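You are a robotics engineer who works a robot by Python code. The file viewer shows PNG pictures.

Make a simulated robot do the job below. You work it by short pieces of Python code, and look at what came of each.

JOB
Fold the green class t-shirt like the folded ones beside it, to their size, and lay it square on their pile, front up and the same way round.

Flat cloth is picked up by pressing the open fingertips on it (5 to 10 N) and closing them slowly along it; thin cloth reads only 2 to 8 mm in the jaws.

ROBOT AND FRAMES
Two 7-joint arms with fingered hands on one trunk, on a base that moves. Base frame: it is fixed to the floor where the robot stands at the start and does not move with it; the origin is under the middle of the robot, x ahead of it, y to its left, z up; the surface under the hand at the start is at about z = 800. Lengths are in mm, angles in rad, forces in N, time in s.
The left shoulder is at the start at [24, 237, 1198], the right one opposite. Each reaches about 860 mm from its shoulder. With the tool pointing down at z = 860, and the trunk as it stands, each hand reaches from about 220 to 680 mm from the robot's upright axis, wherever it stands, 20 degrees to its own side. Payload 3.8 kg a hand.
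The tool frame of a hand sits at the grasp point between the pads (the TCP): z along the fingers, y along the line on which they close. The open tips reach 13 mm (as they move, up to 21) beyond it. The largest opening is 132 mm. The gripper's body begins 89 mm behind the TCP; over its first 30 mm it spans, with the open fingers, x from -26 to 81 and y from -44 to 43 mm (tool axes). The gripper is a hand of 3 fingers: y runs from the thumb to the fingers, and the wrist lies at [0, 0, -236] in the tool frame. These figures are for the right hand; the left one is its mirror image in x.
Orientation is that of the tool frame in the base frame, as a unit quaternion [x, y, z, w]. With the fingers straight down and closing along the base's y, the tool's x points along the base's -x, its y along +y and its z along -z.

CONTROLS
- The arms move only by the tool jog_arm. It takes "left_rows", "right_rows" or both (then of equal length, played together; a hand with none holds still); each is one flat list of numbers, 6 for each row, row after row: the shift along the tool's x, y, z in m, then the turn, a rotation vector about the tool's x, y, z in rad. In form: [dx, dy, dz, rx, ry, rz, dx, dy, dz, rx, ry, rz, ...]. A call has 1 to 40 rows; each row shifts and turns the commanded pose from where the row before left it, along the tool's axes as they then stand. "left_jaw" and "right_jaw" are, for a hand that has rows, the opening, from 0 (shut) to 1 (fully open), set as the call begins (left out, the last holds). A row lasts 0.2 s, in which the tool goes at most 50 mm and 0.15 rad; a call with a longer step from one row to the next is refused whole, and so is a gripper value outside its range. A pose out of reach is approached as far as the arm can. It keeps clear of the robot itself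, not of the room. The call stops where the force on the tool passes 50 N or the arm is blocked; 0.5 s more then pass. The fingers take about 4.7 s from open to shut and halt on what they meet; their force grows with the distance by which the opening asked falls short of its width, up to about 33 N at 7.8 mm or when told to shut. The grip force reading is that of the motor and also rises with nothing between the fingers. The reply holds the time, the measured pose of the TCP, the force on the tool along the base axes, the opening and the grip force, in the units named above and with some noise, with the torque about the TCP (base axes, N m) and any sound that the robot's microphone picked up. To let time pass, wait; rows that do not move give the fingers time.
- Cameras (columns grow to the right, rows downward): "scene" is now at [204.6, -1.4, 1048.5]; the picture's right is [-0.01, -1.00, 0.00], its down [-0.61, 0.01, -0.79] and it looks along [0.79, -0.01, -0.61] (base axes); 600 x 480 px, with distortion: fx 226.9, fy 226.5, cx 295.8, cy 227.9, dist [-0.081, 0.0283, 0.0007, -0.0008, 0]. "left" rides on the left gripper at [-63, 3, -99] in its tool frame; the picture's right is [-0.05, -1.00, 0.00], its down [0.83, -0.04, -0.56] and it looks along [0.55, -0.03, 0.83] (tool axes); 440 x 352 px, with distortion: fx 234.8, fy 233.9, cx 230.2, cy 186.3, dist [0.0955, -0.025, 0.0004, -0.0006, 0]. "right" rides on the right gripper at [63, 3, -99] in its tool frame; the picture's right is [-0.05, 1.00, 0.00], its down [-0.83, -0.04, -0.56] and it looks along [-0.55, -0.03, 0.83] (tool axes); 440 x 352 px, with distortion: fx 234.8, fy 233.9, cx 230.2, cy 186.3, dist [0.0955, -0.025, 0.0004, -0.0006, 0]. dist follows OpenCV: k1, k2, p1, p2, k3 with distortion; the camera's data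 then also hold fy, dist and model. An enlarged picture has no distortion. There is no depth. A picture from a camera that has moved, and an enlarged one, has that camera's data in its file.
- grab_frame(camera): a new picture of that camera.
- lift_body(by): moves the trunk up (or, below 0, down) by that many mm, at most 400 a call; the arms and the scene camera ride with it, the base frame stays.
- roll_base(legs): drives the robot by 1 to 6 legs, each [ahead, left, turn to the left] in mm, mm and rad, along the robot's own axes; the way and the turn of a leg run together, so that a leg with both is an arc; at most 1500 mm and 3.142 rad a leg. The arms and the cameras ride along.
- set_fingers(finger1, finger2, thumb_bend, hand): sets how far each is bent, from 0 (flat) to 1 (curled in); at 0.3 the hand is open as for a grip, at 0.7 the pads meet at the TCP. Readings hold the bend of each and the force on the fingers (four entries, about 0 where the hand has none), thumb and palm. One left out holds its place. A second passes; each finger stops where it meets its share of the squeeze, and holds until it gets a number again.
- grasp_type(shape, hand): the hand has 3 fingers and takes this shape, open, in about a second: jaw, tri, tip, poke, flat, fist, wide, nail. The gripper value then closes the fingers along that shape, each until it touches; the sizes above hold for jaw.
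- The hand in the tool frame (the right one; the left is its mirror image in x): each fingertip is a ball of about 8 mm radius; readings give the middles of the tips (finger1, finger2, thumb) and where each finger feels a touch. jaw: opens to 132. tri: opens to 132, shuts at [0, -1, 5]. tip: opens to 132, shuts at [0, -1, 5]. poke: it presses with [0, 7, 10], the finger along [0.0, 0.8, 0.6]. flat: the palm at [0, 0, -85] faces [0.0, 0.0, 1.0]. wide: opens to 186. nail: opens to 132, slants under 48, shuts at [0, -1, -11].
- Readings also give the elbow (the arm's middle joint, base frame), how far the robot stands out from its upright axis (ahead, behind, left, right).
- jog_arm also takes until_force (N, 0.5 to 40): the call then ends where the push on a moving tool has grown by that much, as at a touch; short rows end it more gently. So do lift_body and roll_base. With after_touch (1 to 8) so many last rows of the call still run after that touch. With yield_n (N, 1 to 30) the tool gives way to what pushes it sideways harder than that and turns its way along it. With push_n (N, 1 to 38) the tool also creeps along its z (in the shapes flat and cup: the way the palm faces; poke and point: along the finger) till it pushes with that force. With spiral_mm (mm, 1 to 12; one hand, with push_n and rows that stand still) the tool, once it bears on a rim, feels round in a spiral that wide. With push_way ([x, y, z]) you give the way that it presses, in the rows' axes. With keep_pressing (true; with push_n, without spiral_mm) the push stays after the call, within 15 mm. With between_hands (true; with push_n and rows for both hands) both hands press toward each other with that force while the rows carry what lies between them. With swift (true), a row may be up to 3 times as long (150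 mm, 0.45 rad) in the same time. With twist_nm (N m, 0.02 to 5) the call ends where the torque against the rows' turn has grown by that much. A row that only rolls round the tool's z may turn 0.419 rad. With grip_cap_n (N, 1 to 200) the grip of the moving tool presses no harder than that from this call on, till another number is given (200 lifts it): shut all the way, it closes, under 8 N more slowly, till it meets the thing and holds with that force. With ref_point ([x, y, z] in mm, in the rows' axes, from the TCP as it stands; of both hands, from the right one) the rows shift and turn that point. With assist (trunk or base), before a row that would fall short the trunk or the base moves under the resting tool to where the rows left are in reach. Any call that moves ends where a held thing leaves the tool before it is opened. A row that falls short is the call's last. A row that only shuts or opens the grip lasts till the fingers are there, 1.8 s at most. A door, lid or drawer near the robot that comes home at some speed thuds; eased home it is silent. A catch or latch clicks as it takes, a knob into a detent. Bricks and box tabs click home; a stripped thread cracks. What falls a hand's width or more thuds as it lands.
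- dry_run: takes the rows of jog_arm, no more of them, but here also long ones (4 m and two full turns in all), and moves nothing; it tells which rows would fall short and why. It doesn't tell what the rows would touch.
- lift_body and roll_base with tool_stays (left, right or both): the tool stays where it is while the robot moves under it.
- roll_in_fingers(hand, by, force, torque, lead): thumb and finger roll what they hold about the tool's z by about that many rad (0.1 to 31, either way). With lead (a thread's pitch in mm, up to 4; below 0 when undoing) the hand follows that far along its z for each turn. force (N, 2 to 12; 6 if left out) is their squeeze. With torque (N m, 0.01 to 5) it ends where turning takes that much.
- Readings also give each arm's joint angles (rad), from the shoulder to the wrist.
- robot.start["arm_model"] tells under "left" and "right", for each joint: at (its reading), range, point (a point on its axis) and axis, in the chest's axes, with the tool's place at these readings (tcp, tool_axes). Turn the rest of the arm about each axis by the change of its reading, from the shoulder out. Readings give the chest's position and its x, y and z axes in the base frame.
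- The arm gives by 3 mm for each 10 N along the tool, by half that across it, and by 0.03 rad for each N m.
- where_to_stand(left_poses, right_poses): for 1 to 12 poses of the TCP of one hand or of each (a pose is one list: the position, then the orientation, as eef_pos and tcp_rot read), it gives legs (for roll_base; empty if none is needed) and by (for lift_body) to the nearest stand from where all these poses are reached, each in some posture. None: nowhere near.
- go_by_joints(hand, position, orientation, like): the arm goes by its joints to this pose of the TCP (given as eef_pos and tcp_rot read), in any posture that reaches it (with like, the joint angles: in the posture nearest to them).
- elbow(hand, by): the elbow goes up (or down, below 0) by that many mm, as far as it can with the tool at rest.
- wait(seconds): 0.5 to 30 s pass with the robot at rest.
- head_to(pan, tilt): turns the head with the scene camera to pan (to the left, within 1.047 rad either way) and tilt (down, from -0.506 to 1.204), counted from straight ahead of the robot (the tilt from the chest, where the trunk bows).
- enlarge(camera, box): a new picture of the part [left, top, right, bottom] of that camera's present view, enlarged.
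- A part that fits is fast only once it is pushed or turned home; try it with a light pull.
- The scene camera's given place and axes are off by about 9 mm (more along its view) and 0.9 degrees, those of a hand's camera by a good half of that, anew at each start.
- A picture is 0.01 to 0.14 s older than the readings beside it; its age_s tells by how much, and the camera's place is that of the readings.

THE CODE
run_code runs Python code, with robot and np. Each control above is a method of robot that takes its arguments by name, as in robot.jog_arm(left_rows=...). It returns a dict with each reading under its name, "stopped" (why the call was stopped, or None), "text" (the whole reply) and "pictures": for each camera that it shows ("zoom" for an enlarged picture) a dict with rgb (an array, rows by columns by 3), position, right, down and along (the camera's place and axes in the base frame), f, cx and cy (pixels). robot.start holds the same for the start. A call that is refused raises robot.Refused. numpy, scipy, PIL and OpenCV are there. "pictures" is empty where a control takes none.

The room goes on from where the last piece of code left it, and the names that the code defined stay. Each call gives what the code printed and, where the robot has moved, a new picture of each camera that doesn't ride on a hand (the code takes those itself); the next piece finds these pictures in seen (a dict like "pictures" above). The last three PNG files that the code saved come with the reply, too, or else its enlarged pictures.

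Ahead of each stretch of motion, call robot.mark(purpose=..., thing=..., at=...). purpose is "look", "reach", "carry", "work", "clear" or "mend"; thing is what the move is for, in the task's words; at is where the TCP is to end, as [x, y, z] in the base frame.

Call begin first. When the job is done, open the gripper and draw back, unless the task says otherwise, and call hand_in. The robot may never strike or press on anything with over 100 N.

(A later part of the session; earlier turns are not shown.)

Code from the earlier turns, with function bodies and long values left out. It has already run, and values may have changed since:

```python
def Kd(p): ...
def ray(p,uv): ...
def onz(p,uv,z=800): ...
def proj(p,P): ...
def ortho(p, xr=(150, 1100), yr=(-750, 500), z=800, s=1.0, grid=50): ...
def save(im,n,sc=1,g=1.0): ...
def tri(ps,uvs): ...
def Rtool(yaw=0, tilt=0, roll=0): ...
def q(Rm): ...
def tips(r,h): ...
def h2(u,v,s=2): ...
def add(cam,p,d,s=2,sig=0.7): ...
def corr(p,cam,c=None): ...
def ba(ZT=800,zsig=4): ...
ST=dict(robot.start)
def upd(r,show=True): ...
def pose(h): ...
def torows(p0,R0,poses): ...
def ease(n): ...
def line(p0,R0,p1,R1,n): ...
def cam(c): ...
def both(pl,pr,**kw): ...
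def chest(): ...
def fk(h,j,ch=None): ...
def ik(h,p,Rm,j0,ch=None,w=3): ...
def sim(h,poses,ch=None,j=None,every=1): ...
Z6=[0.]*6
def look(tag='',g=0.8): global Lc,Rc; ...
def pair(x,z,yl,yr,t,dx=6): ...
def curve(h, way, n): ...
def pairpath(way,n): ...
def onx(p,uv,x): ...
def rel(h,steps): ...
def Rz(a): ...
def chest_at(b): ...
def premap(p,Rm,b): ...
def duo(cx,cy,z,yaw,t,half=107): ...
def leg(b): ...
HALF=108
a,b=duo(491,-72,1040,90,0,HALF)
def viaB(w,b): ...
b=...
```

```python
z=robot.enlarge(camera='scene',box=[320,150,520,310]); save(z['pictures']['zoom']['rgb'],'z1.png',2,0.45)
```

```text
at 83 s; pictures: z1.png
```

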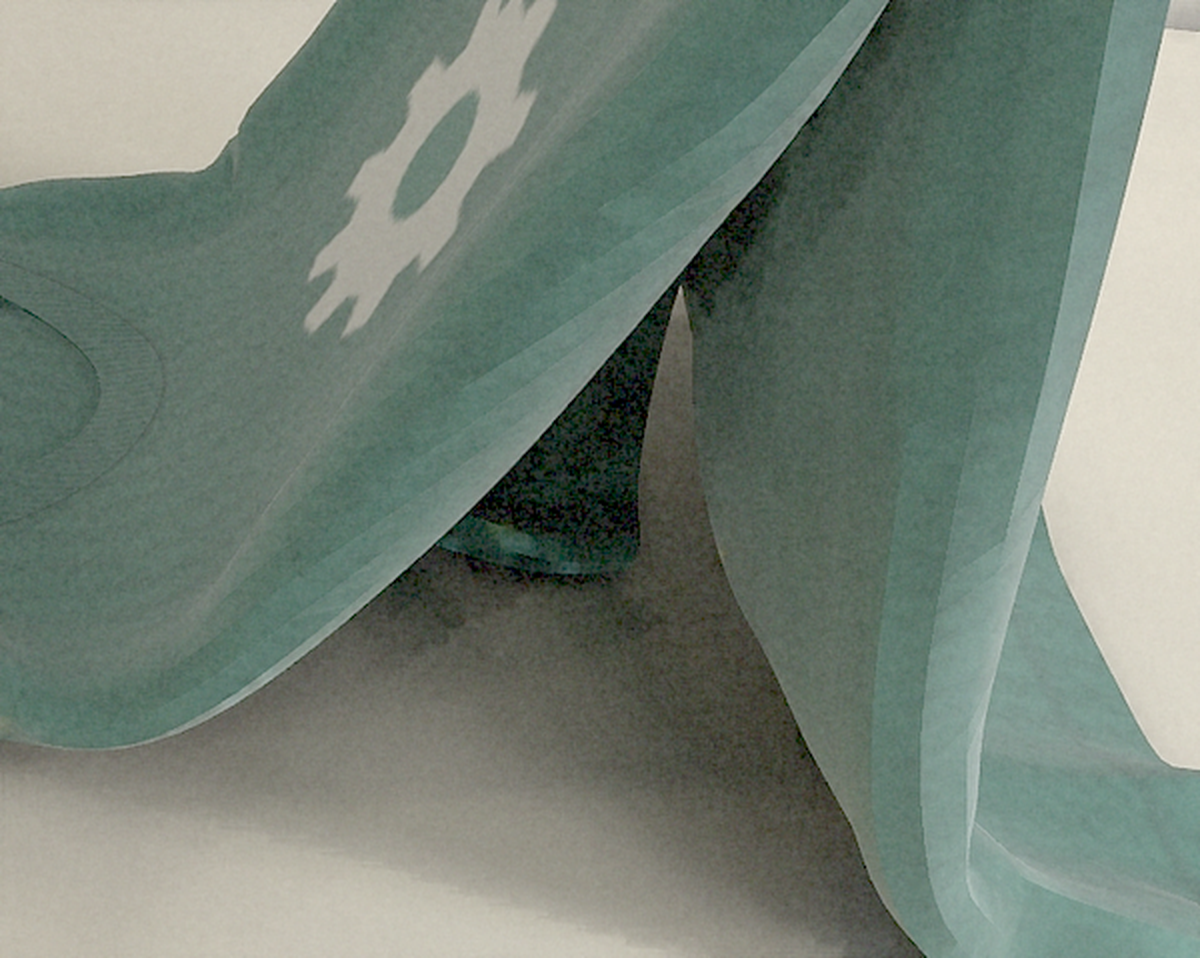

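```python
b0=ST['robot x, y, heading']
def world_of(x,y): return (np.array(b0[:2])+Rz(b0[2])[:2,:2]@np.array([x,y])).tolist()
ce=world_of(560,-10); print(ce)
a,b=duo(491,-70,1185,90,0,HALF)
pl=line(*pose('left'),*a,9); pr=line(*pose('right'),*b,9)
n=28
for s in ease(n):
    a,b=duo(491+(ce[0]-491)*s,-70+(ce[1]+70)*s,1185+55*np.sin(s*np.pi/2),90-70*s,26*s,HALF); pl.append(a); pr.append(b)
sim('left',pl,every=6)
t=both(pl,pr,dry=True)
if t.startswith('every row'):
    robot.mark(purpose='carry',thing='green class t-shirt',at=[round(v) for v in pl[-1][0]])
    both(pl,pr)
    look()
```

```text
[510.5776972690867, 113.82904504657897]
l [ 383.  -71. 1051.] err 0.0 [ 1.81  0.18 -1.08  1.32 -1.54  1.76 -0.41] elb [ 242.  186. 1231.]
l [ 383.  -70. 1164.] err 0.0 [ 2.01  0.19 -0.97  1.15 -1.43  1.91 -0.47] elb [ 230.  166. 1297.]
l [ 386.  -40. 1197.] err 0.0 [ 2.06  0.24 -0.97  1.12 -1.4   1.98 -0.65] elb [ 223.  175. 1320.]
l [ 397.   30. 1216.] err 0.0 [ 2.1   0.4  -1.09  1.18 -1.37  1.98 -1.02] elb [ 207.  216. 1345.]
l [ 422.  110. 1233.] err 0.0 [ 2.08  0.56 -1.11  1.27 -1.49  1.95 -1.48] elb [ 190.  266. 1351.]
l [ 451.  176. 1242.] err 0.0 [ 2.02  0.71 -1.11  1.34 -1.6   1.84 -1.9 ] elb [ 169.  313. 1345.]
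l [ 474.  215. 1244.] err 0.0 [ 1.97  0.8  -1.09  1.35 -1.65  1.72 -2.17] elb [ 156.  341. 1334.]
every row is in reach
left fingertips at the last pose, as now bent (base frame): [[484.0, 208.0, 1240.0], [474.0, 230.0, 1240.0], [461.0, 212.0, 1232.0]]
right fingertips at the last pose, as now bent (base frame): [[554.0, 27.0, 1236.0], [562.0, 4.0, 1236.0], [542.0, 10.0, 1229.0]]
t 94.7 stopped None base [-18.9, -68.8, 0.35] out [590.0, 280.0, 400.0, 420.0]
  left [472.5, 216.1, 1243.3] y [0.84 0.31 0.44] z [ 0.41  0.15 -0.9 ] F [-0.2, -0.5, -0.6] w 4.5 g 33.3 elb [136.1, 337.8, 1369.0]
     j [2.11, 0.853, -1.344, 1.361, -1.482, 1.571, -2.164] tips [[-12.2, 5.4, 5.8], [12.1, 4.1, 5.2], [0.3, -14.3, 3.0]] ff [0.0, 0.1, 0.0, 0.0, 0.1, 0.0]
  right [548.4, 11.5, 1235.7] y [0.85 0.3  0.44] z [ 0.41  0.15 -0.9 ] F [-0.3, 1.1, -0.7] w 7.6 g 32.9 elb [366.2, -297.1, 1359.9]
     j [2.068, 0.918, -1.319, 1.414, 1.639, -1.574, 0.967] tips [[11.3, 8.5, 4.4], [-11.9, 8.5, 4.9], [0.0, -9.1, 1.5]] ff [0.1, 0.0, 0.0, 0.0, 0.0, 0.0]
  >> ["left joints allow a turn about the tool's z of: [0.698, -5.236]", "right joints allow a turn about the tool's z of: [1.92, -3.84]"]
at 95 s; pictures: scene, h.png
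```

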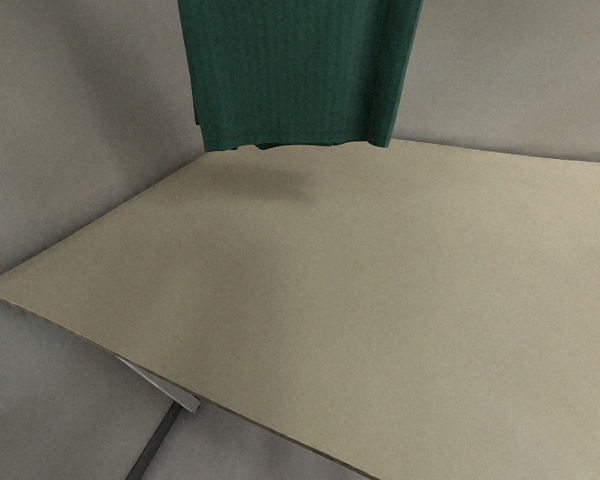

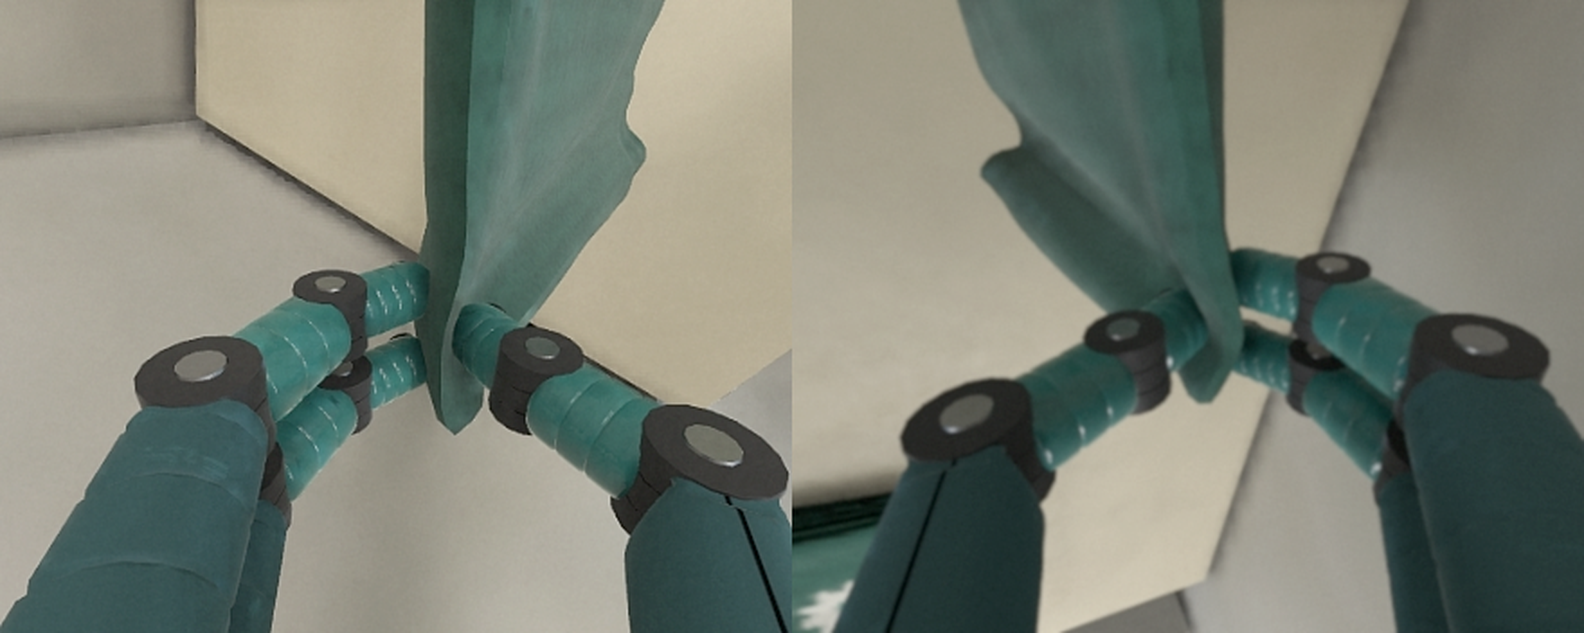

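```python
robot.mark(purpose='carry',thing='green class t-shirt',at=[420,-490,1243])
upd(robot.roll_base(legs=[leg((-135,-590,0.0))]))
S=cam('scene'); save(S['rgb'],'s.png',2,0.6)
save(ortho(S,xr=(180,680),yr=(-850,-350),z=848,s=1.8),'o.png',1,0.6)
```

```text
t 99.9 stopped None base [-130.4, -586.9, 0.012] out [590.0, 280.0, 400.0, 420.0]
  left [428.4, -485.4, 1241.9] y [0.9  0.01 0.44] z [ 0.44 -0.   -0.9 ] F [-0.1, -0.6, -0.9] w 4.5 g 32.9 elb [152.0, -256.9, 1367.9]
     j [2.108, 0.853, -1.344, 1.361, -1.482, 1.569, -2.164] tips [[-12.2, 5.4, 5.8], [12.1, 4.1, 5.2], [0.3, -14.3, 3.0]] ff [0.1, 0.0, 0.0, 0.1, 0.1, 0.0]
  right [430.6, -703.7, 1235.4] y [ 0.9  -0.    0.44] z [ 0.44  0.   -0.9 ] F [0.1, 1.2, -0.6] w 7.6 g 32.8 elb [153.9, -932.9, 1360.0]
     j [2.068, 0.916, -1.319, 1.412, 1.637, -1.574, 0.965] tips [[11.3, 8.5, 4.4], [-11.9, 8.5, 4.9], [0.0, -9.1, 1.5]] ff [0.1, 0.1, 0.1, 0.0, 0.1, 0.0]
at 100 s; pictures: scene, s.png, o.png
```

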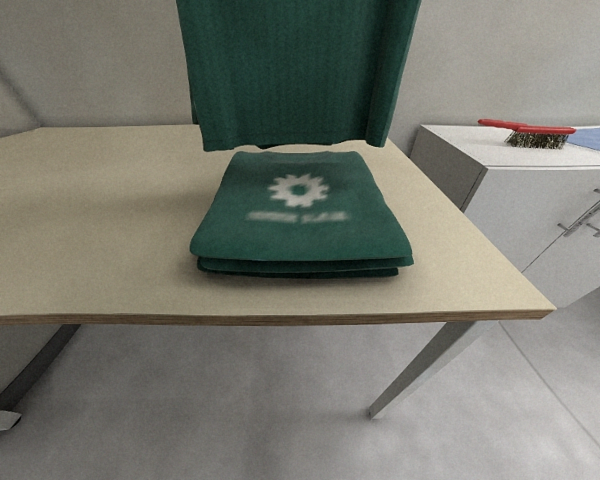

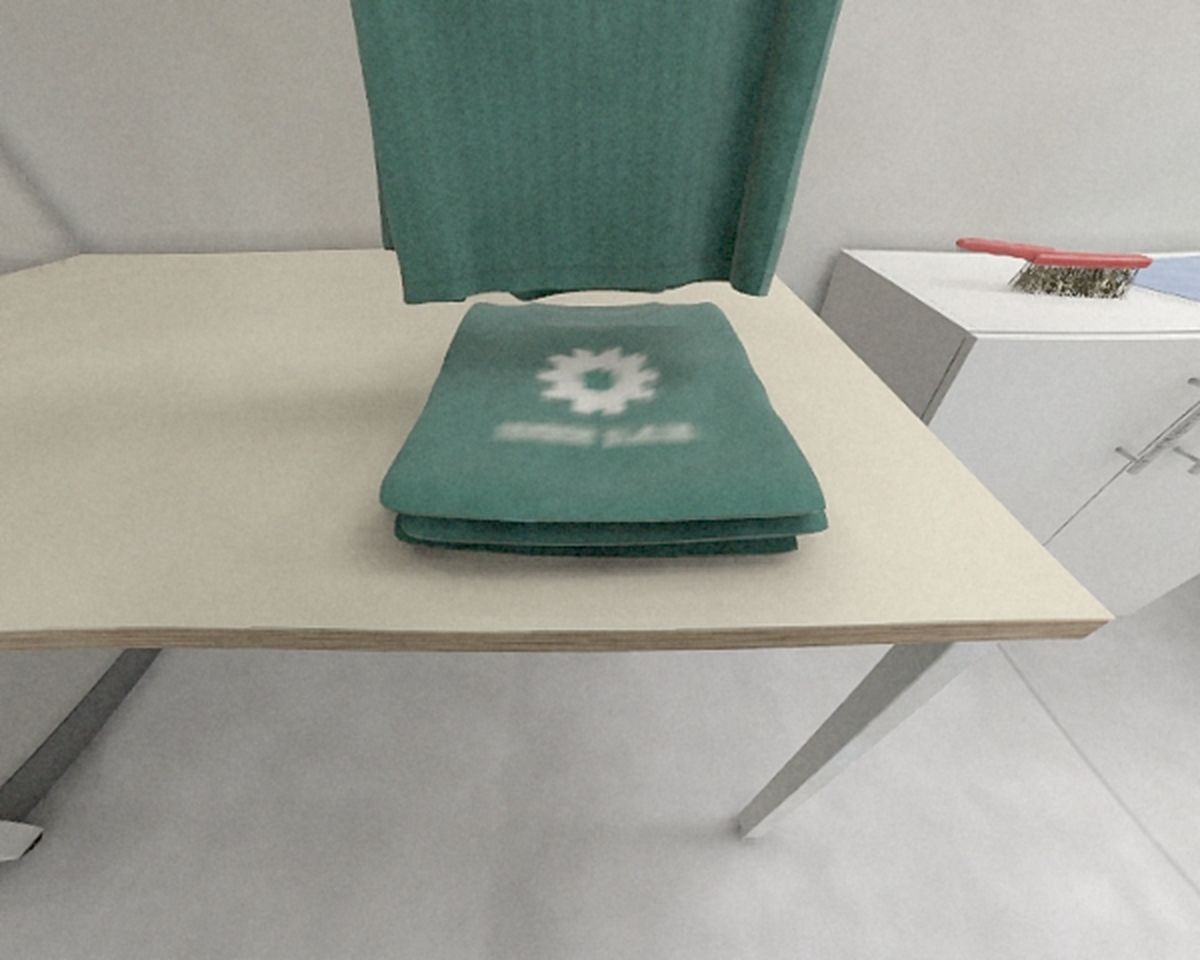

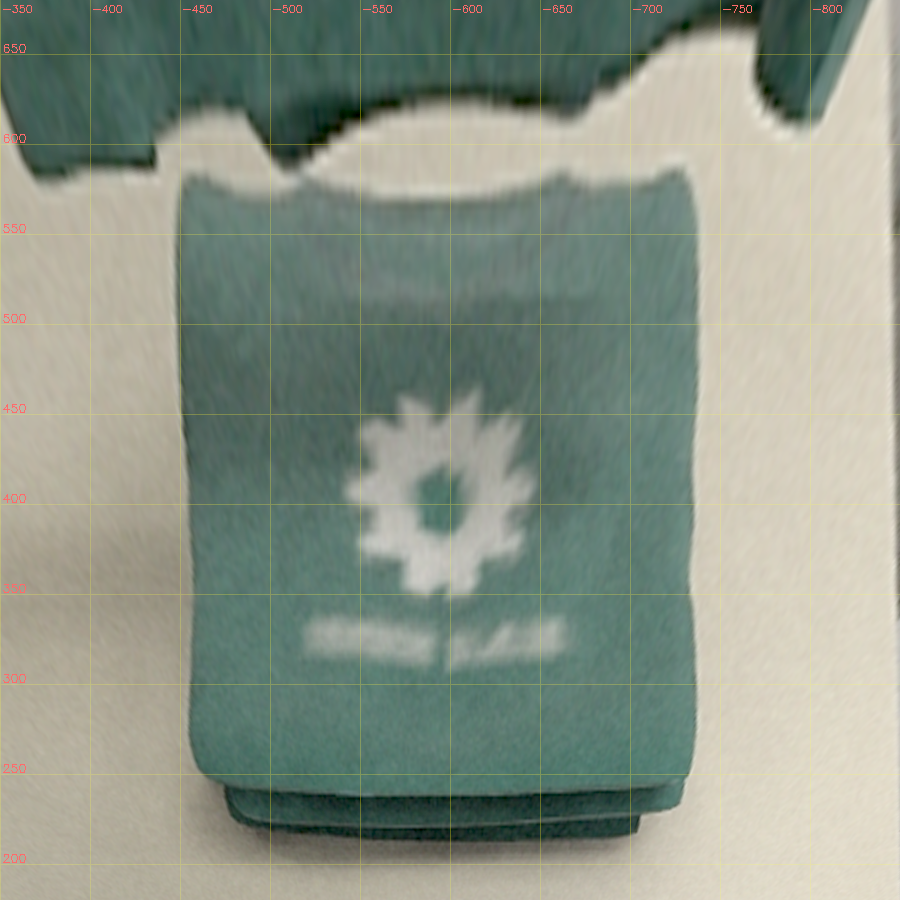

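```python
SP=S
S=cam('scene'); save(S['rgb'],'s.png',2,0.6); look()
for x in (420,440,460): print(onx(S,[h2(405,302),h2(768,294),h2(600,290),h2(520,299),h2(352,0),h2(843,0),h2(385,248)],x).round(0))
z=robot.enlarge(camera='scene',box=[170,20,420,220]); save(z['pictures']['zoom']['rgb'],'z1.png',2,0.5)
```

```text
[[ 420. -437.  910.]
 [ 420. -732.  917.]
 [ 420. -596.  919.]
 [ 420. -532.  911.]
 [ 420. -450. 1090.]
 [ 420. -735. 1091.]
 [ 420. -432.  953.]]
[[ 440. -428.  902.]
 [ 440. -740.  910.]
 [ 440. -596.  912.]
 [ 440. -528.  904.]
 [ 440. -443. 1093.]
 [ 440. -743. 1094.]
 [ 440. -423.  948.]]
[[ 460. -420.  895.]
 [ 460. -748.  903.]
 [ 460. -597.  905.]
 [ 460. -525.  897.]
 [ 460. -435. 1096.]
 [ 460. -751. 1097.]
 [ 460. -414.  942.]]
at 102 s; pictures: s.png, h.png, z1.png
```

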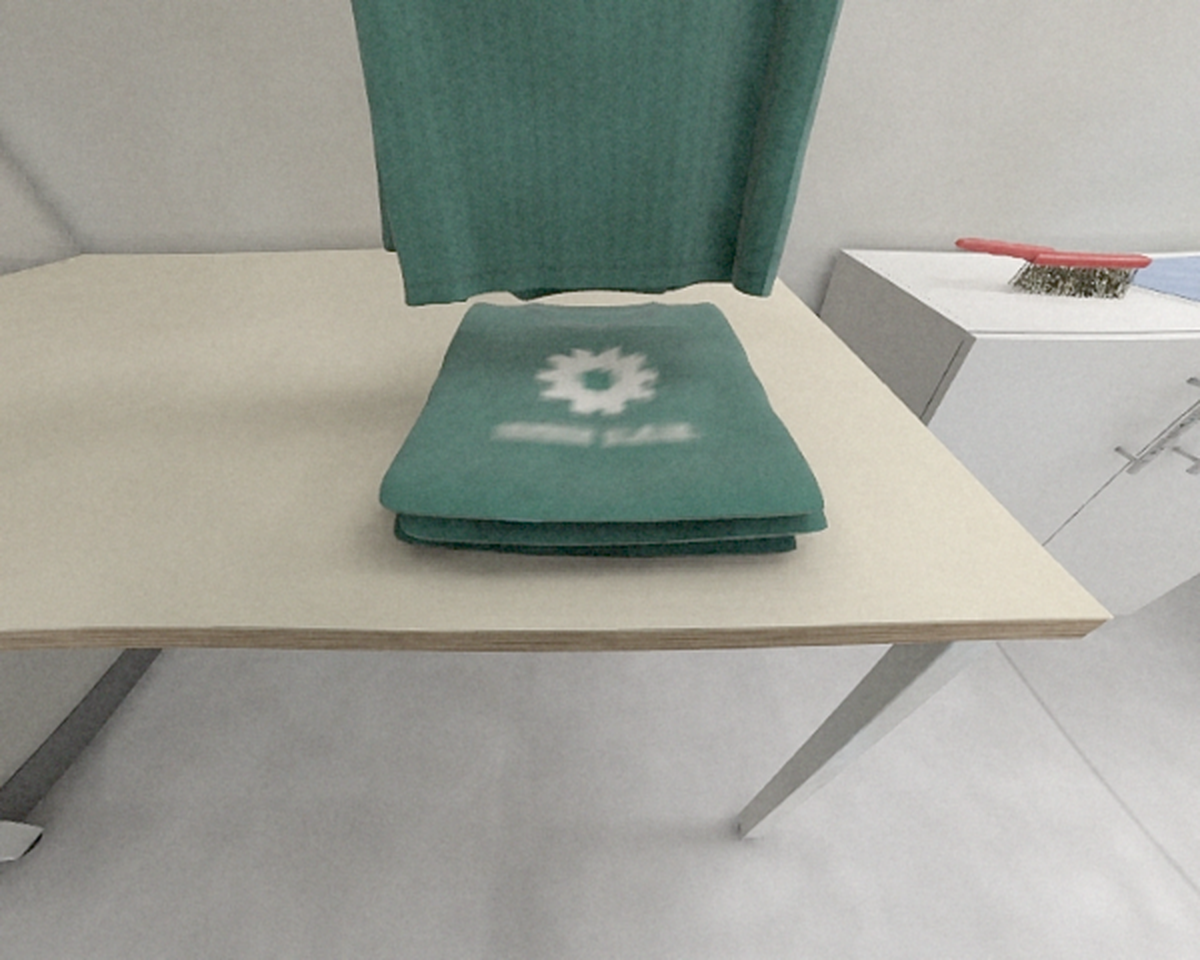

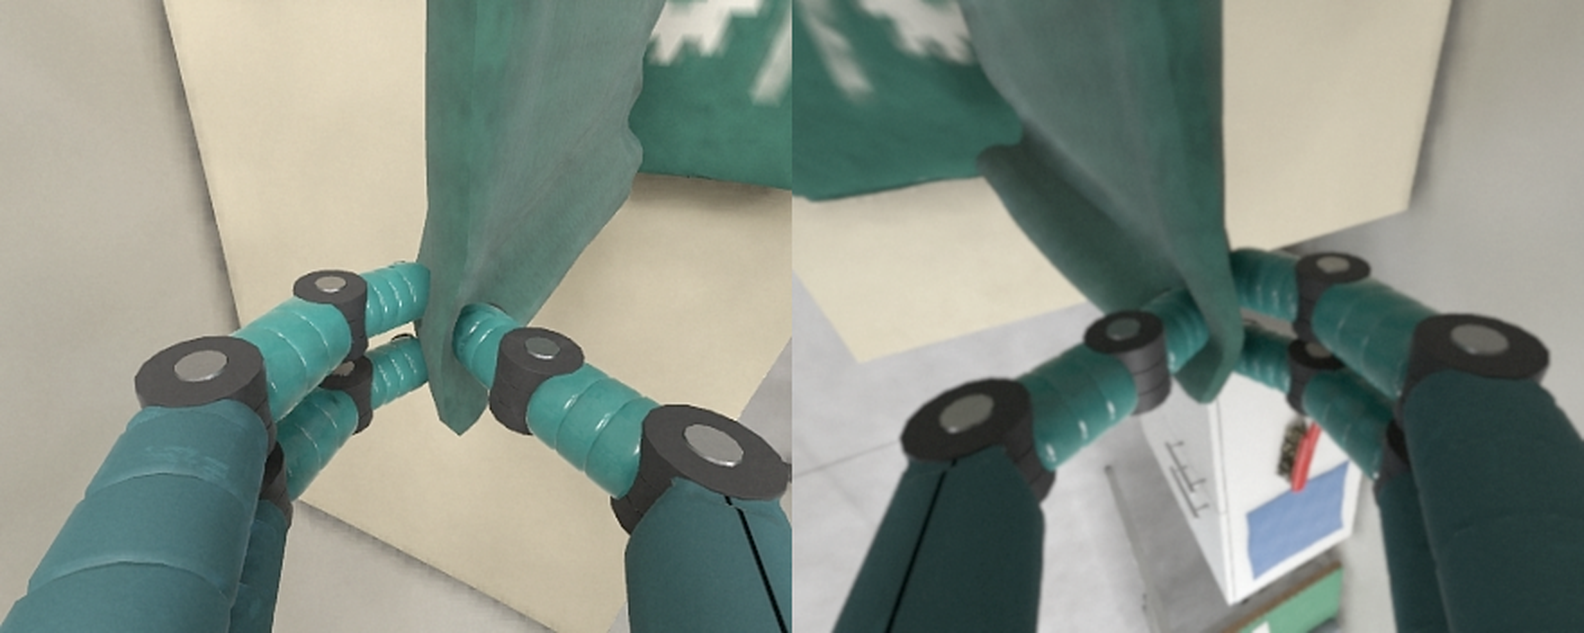

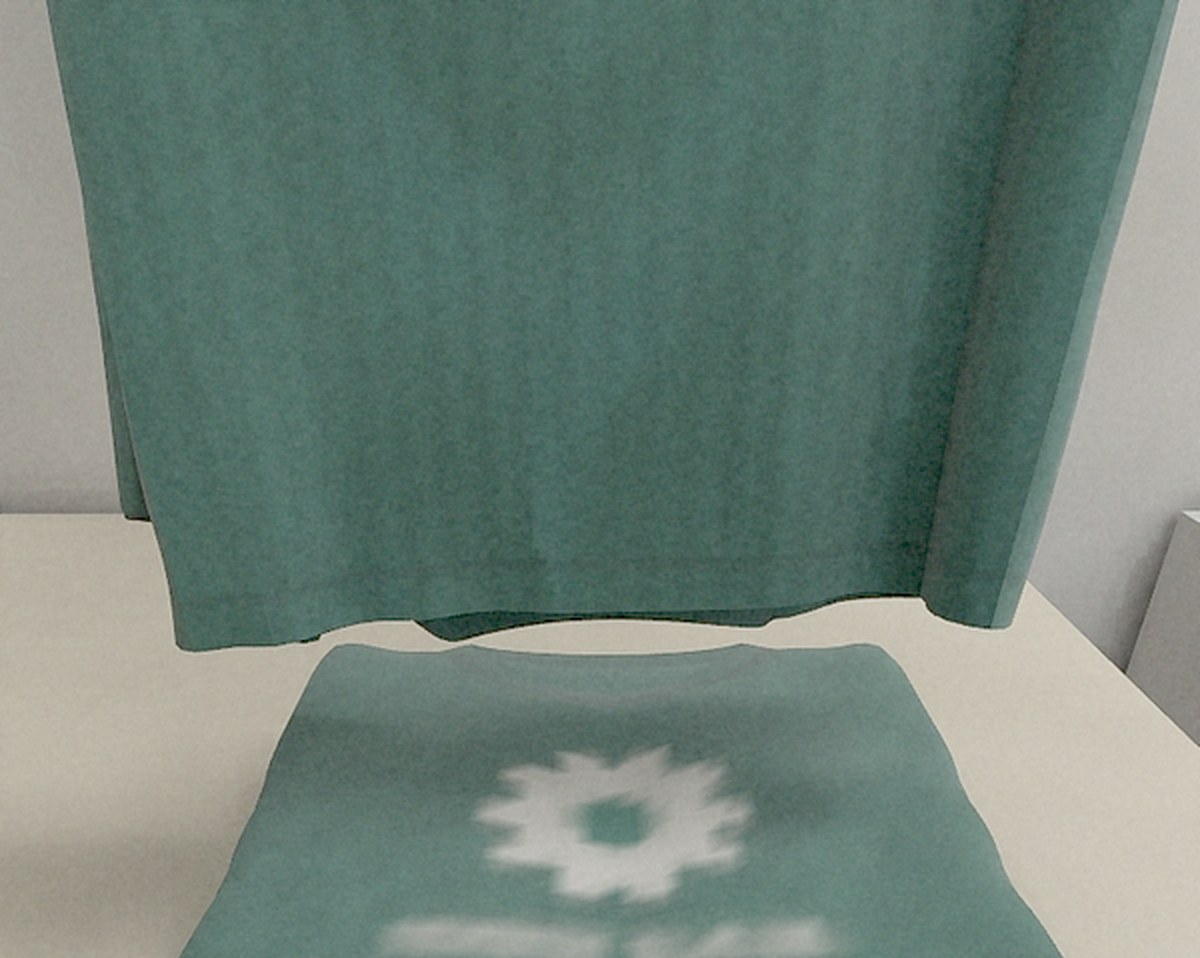

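```python
YC=-597; HALF=108.5
def duopath(way,n):
    w=[duo(x,YC,z,0,t,HALF) for x,z,t in way]
    return curve('left',[a for a,b in w],n),curve('right',[b for a,b in w],n)
pl,pr=duopath([(530,1236,40),(612,1218,53)],18)
w=[duo(x,YC,z,0,t,HALF) for x,z,t in[(603,1185,53),(450,1028,47),(330,915,42),(262,878,40)]]
t=both(pl+[a for a,b in w],pr+[b for a,b in w],dry=True)
if t.startswith('every row'):
    robot.mark(purpose='carry',thing='green class t-shirt',at=[612,-488,1222])
    both(pl,pr)
    S=cam('scene'); save(S['rgb'],'s.png',2,0.6)
```

```text
every row is in reach
left fingertips at the last pose, as now bent (base frame): [[268.0, -501.0, 884.0], [267.0, -477.0, 883.0], [251.0, -489.0, 872.0]]
right fingertips at the last pose, as now bent (base frame): [[270.0, -694.0, 878.0], [270.0, -718.0, 878.0], [255.0, -706.0, 868.0]]
t 105.7 stopped None base [-130.6, -587.2, 0.012] out [760.0, 280.0, 350.0, 380.0]
  left [611.2, -489.5, 1223.8] y [ 0.6 -0.   0.8] z [ 0.8  0.  -0.6] F [-0.8, 0.0, -0.5] w 4.5 g 33.2 elb [189.0, -310.0, 1316.1]
     j [1.974, 0.644, -1.447, 0.983, -1.918, 1.052, -2.244] tips [[-11.5, 6.1, 6.4], [12.1, 4.1, 5.2], [0.2, -14.6, 3.5]] ff [0.0, 0.0, 0.0, 0.0, 0.0, 0.1]
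  right [610.3, -705.1, 1215.4] y [0.6 0.  0.8] z [ 0.8  0.  -0.6] F [0.1, 1.3, -0.6] w 7.8 g 33.2 elb [190.9, -891.1, 1308.1]
     j [1.923, 0.733, -1.403, 1.08, 1.173, -1.059, 0.913] tips [[12.0, 10.4, 4.1], [-11.9, 8.5, 4.9], [-0.1, -7.8, 2.2]] ff [0.0, 0.0, 0.0, 0.1, 0.0, 0.0]
  >> ["left joints allow a turn about the tool's z of: [0.698, -5.585]", "right joints allow a turn about the tool's z of: [3.142, -3.84]"]
at 106 s; pictures: scene, s.png
```

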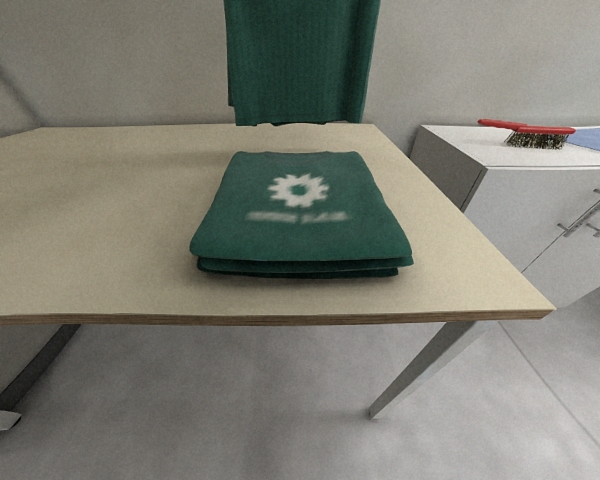

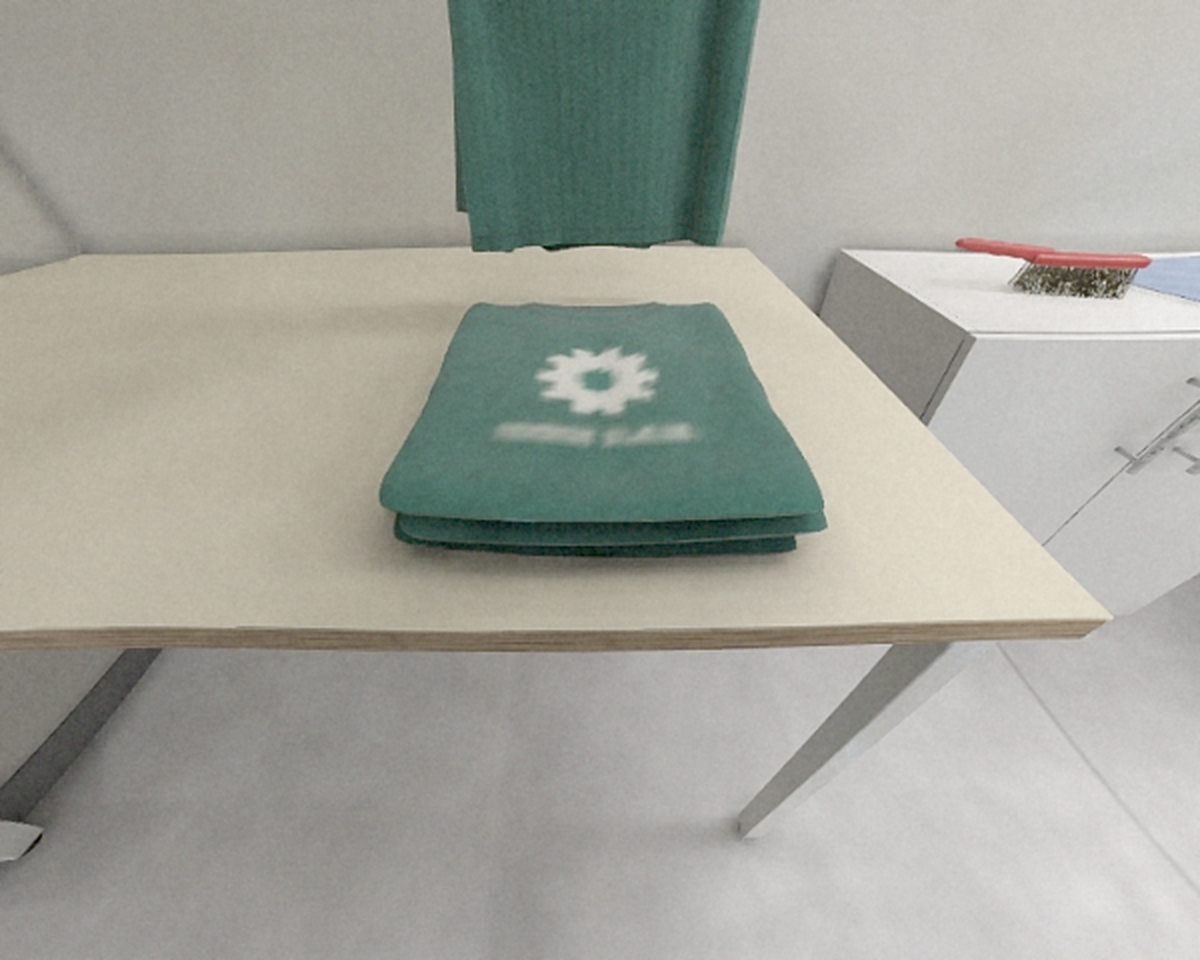

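```python
robot.mark(purpose='carry',thing='green class t-shirt',at=[440,-488,1026])
pl,pr=duopath([(585,1175,52),(515,1098,49),(440,1022,46)],20)
both(pl,pr)
S=cam('scene'); save(S['rgb'],'s.png',2,0.6); look()
```

```text
t 111.0 stopped None base [-130.6, -587.2, 0.012] out [600.0, 280.0, 440.0, 470.0]
  left [439.6, -488.9, 1027.0] y [0.7  0.   0.72] z [ 0.72 -0.   -0.7 ] F [-0.4, -0.4, -0.3] w 4.5 g 33.5 elb [175.0, -215.0, 1268.0]
     j [1.772, 0.899, -1.578, 1.916, -2.264, 1.21, -1.525] tips [[-11.5, 6.1, 6.4], [12.1, 4.1, 5.2], [0.2, -14.6, 3.5]] ff [0.0, 0.1, 0.0, 0.1, 0.1, 0.1]
  right [438.7, -706.0, 1018.9] y [ 0.7  -0.01  0.72] z [ 0.72 -0.   -0.7 ] F [0.1, 1.2, -0.3] w 7.8 g 33.3 elb [171.1, -979.0, 1255.1]
     j [1.702, 0.969, -1.536, 1.96, 0.841, -1.225, 1.592] tips [[12.0, 10.4, 4.1], [-11.9, 8.5, 4.9], [-0.1, -7.8, 2.2]] ff [0.1, 0.0, 0.0, 0.1, 0.1, 0.0]
  >> ["left joints allow a turn about the tool's z of: [2.094, -5.236]", "right joints allow a turn about the tool's z of: [2.967, -5.236]"]
at 111 s; pictures: scene, s.png, h.png
```

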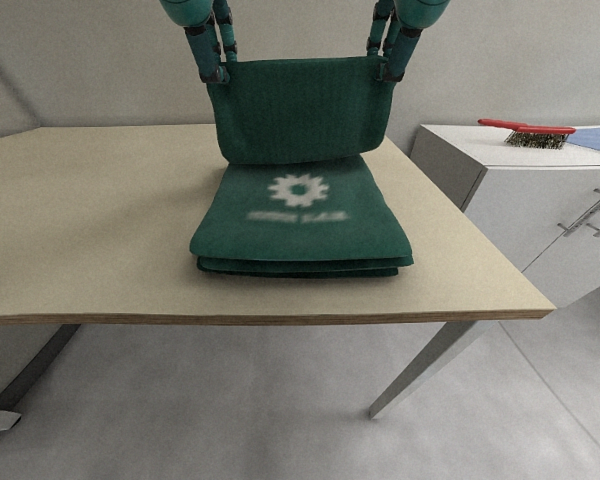

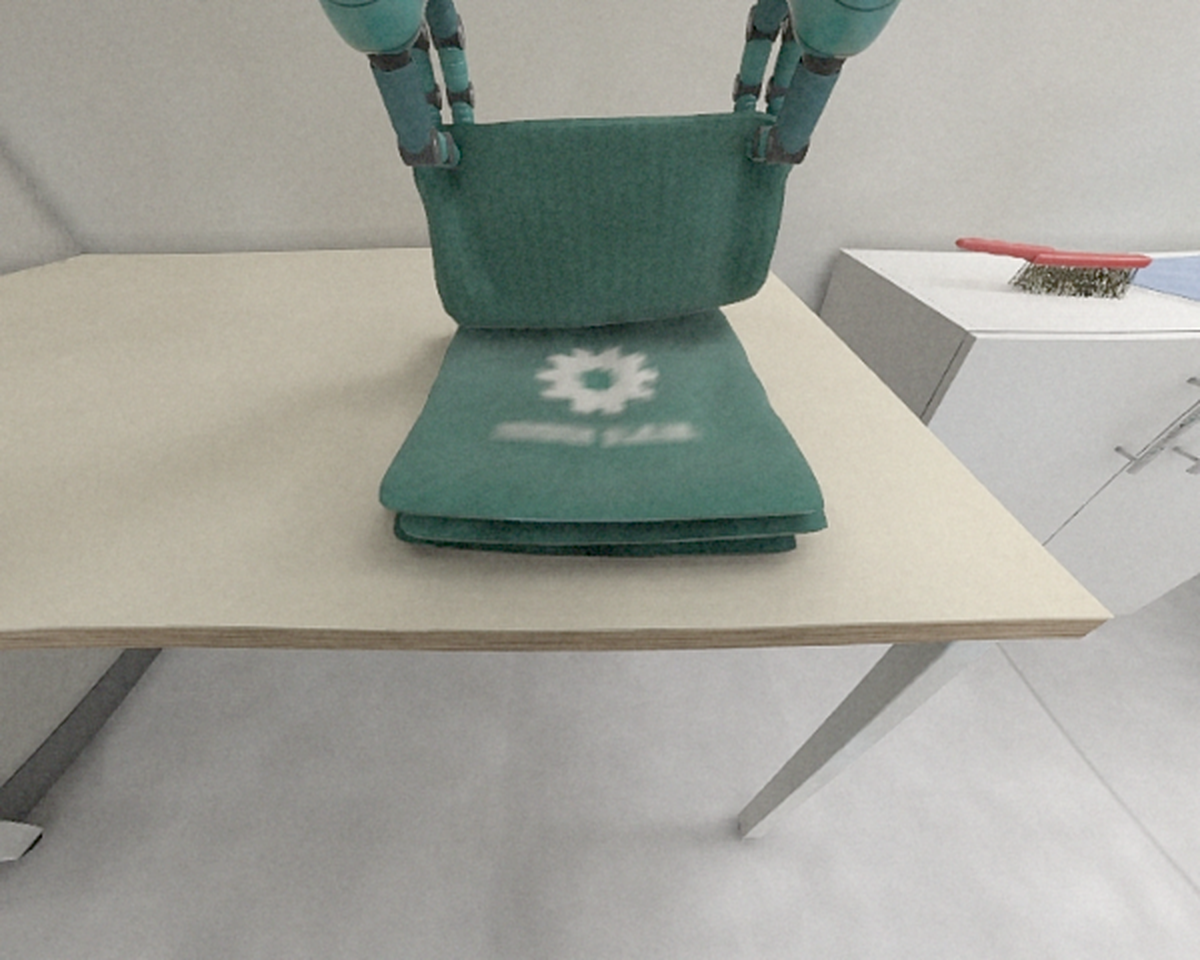

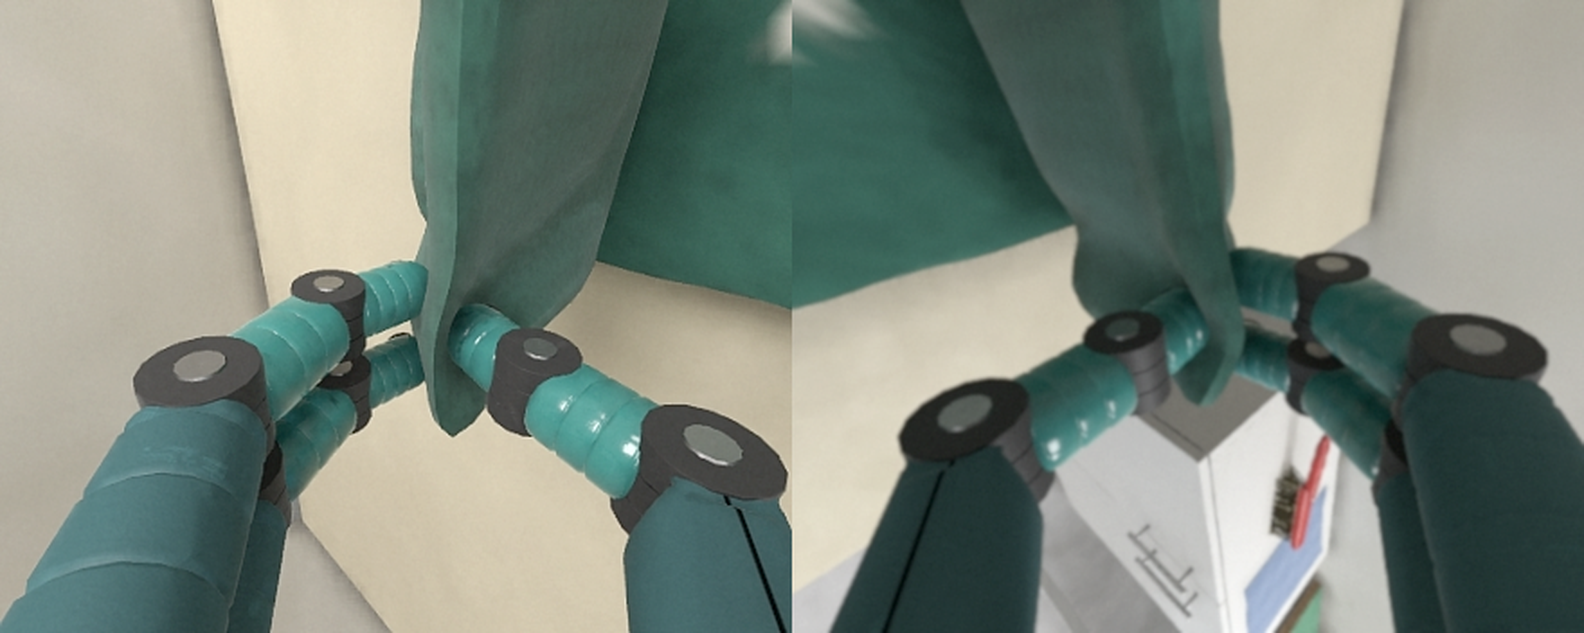

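```python
robot.mark(purpose='carry',thing='green class t-shirt',at=[280,-488,888])
pl,pr=duopath([(380,962,44),(320,907,42),(280,884,40)],18)
both(pl,pr)
S=cam('scene'); save(S['rgb'],'s.png',2,0.6); look()
save(ortho(S,xr=(180,680),yr=(-850,-350),z=875,s=1.8),'o.png',1,0.6)
```

```text
t 115.5 stopped None base [-130.6, -587.2, 0.012] out [440.0, 280.0, 440.0, 470.0]
  left [280.6, -488.1, 887.8] y [ 0.76 -0.01  0.65] z [ 0.65  0.   -0.76] F [1.2, -0.2, 1.4] w 4.5 g 32.2 elb [183.0, -217.0, 1181.0]
     j [1.517, 0.801, -1.719, 2.307, -2.59, 1.489, -1.124] tips [[-11.5, 6.1, 6.4], [12.1, 4.1, 5.2], [-0.4, -14.7, 2.9]] ff [0.0, 0.0, 0.0, 0.0, 0.1, 0.0]
  right [281.0, -706.0, 879.0] y [0.76 0.   0.65] z [ 0.65 -0.   -0.76] F [0.7, 1.2, 0.2] w 7.8 g 33.1 elb [174.0, -980.1, 1168.0]
     j [1.438, 0.883, -1.702, 2.337, 0.489, -1.48, 1.983] tips [[12.0, 10.4, 4.1], [-11.9, 8.5, 4.9], [-0.1, -7.8, 2.2]] ff [0.0, 0.1, 0.0, 0.0, 0.0, 0.0]
  >> ["left joints allow a turn about the tool's z of: [2.793, -4.712]", "right joints allow a turn about the tool's z of: [2.618, -5.934]"]
at 116 s; pictures: scene, s.png, h.png, o.png
```

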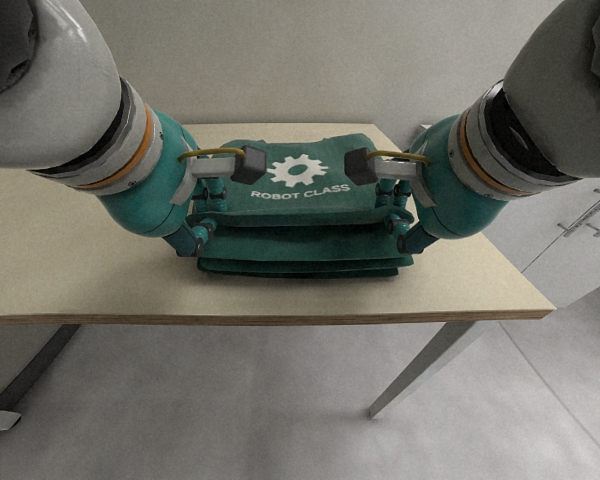

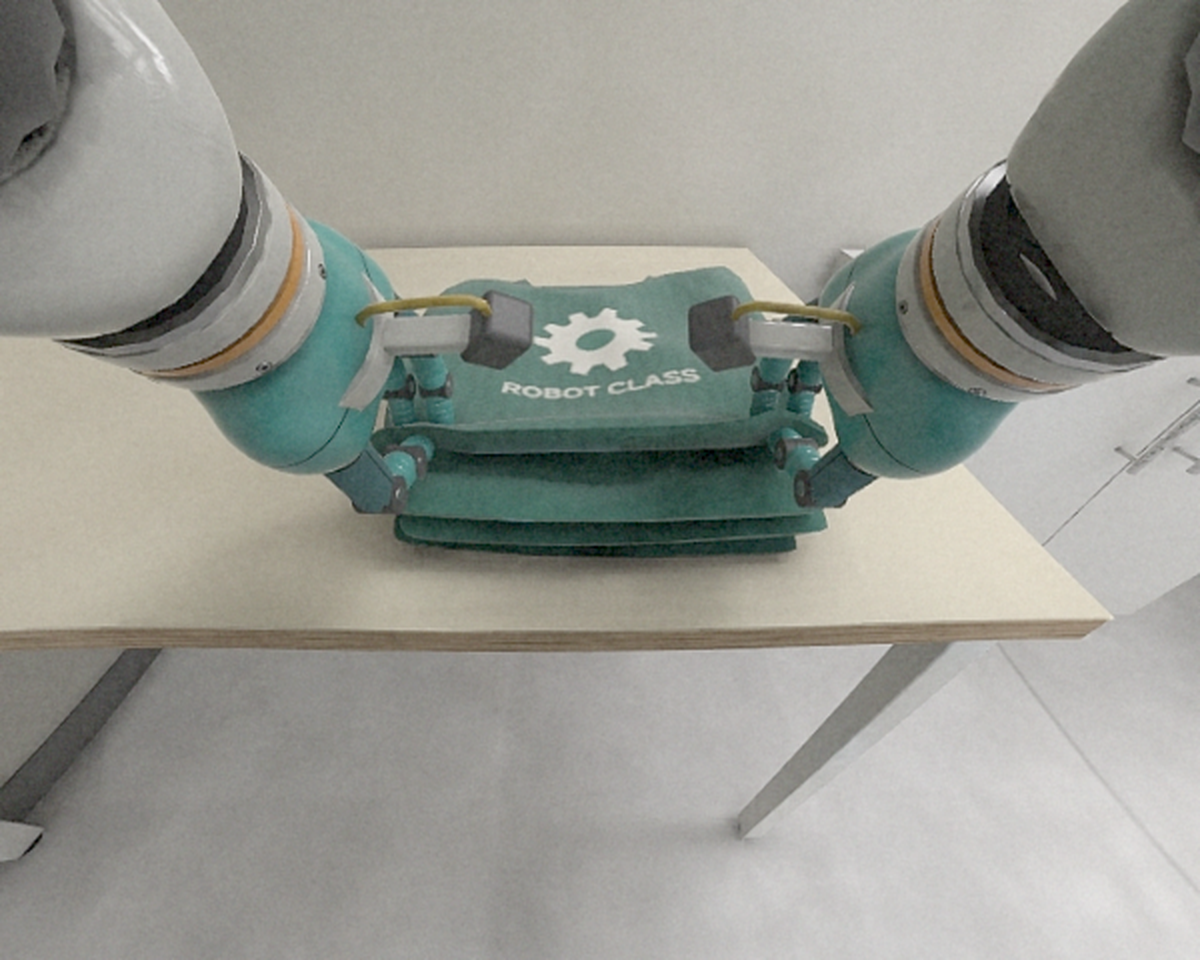

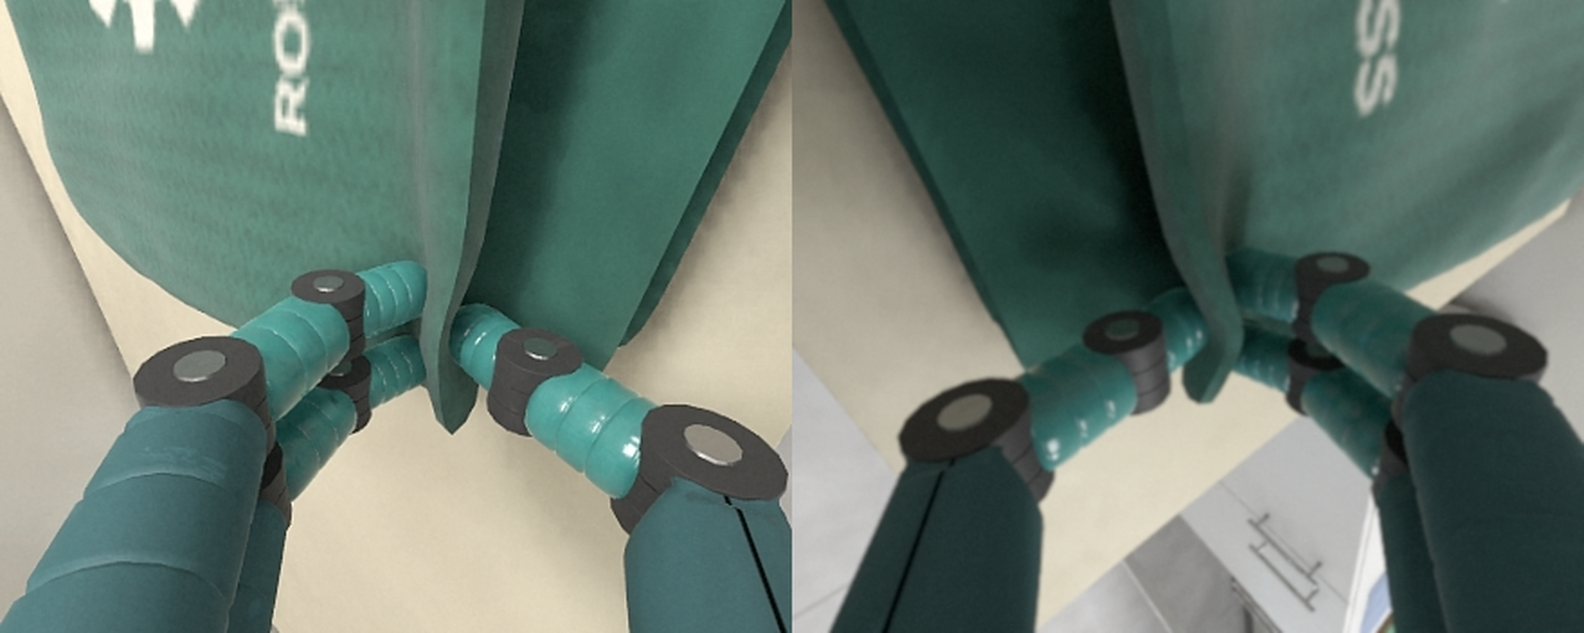

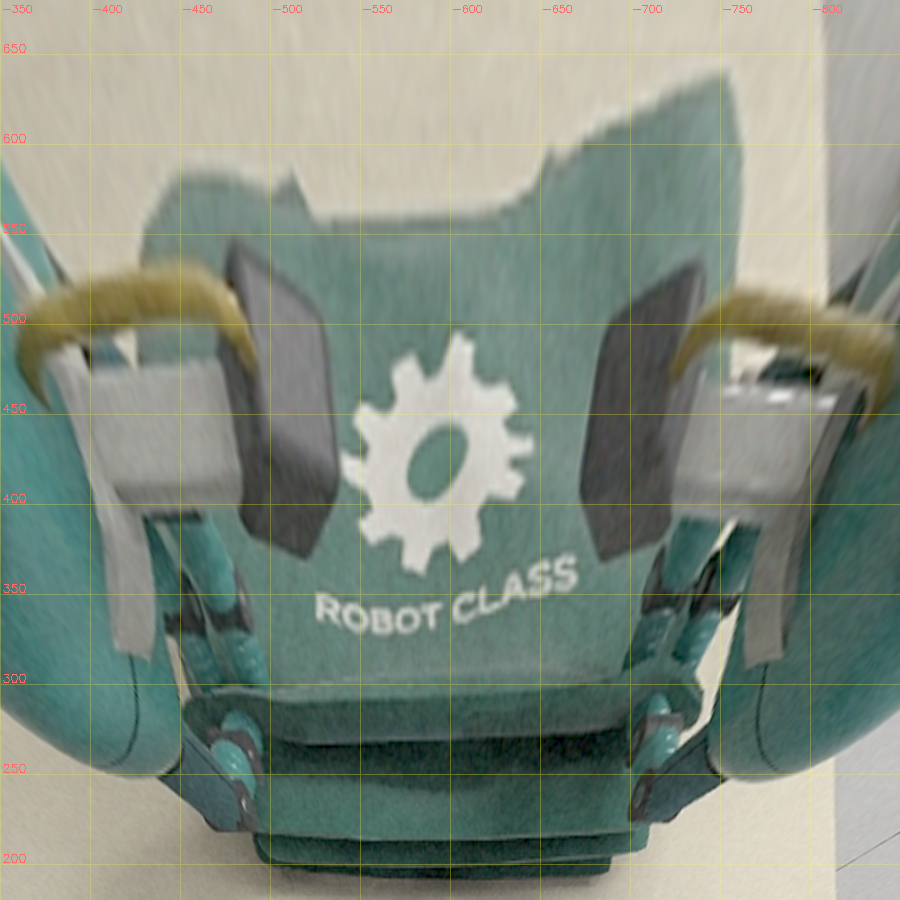

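```python
z=robot.enlarge(camera='scene',box=[195,110,405,278]); save(z['pictures']['zoom']['rgb'],'z1.png',2,0.5)
Zs=corr(z['pictures']['zoom'],'scene')
print('R',tri([S,Lc],[h2(508,394),h2(290,132,1.8)]))
print('S',tri([S,Rc],[h2(697,375),h2(1375-792,113,1.8)]))
```

```text
R (array([ 446.828, -508.018,  805.806]), [array([ 0.9, -0.5]), array([1.2, 2. ])])
S (array([ 319.204, -658.915,  897.33 ]), [array([0.4, 1. ]), array([ 3.6, -1.7])])
at 116 s; pictures: z1.png
```

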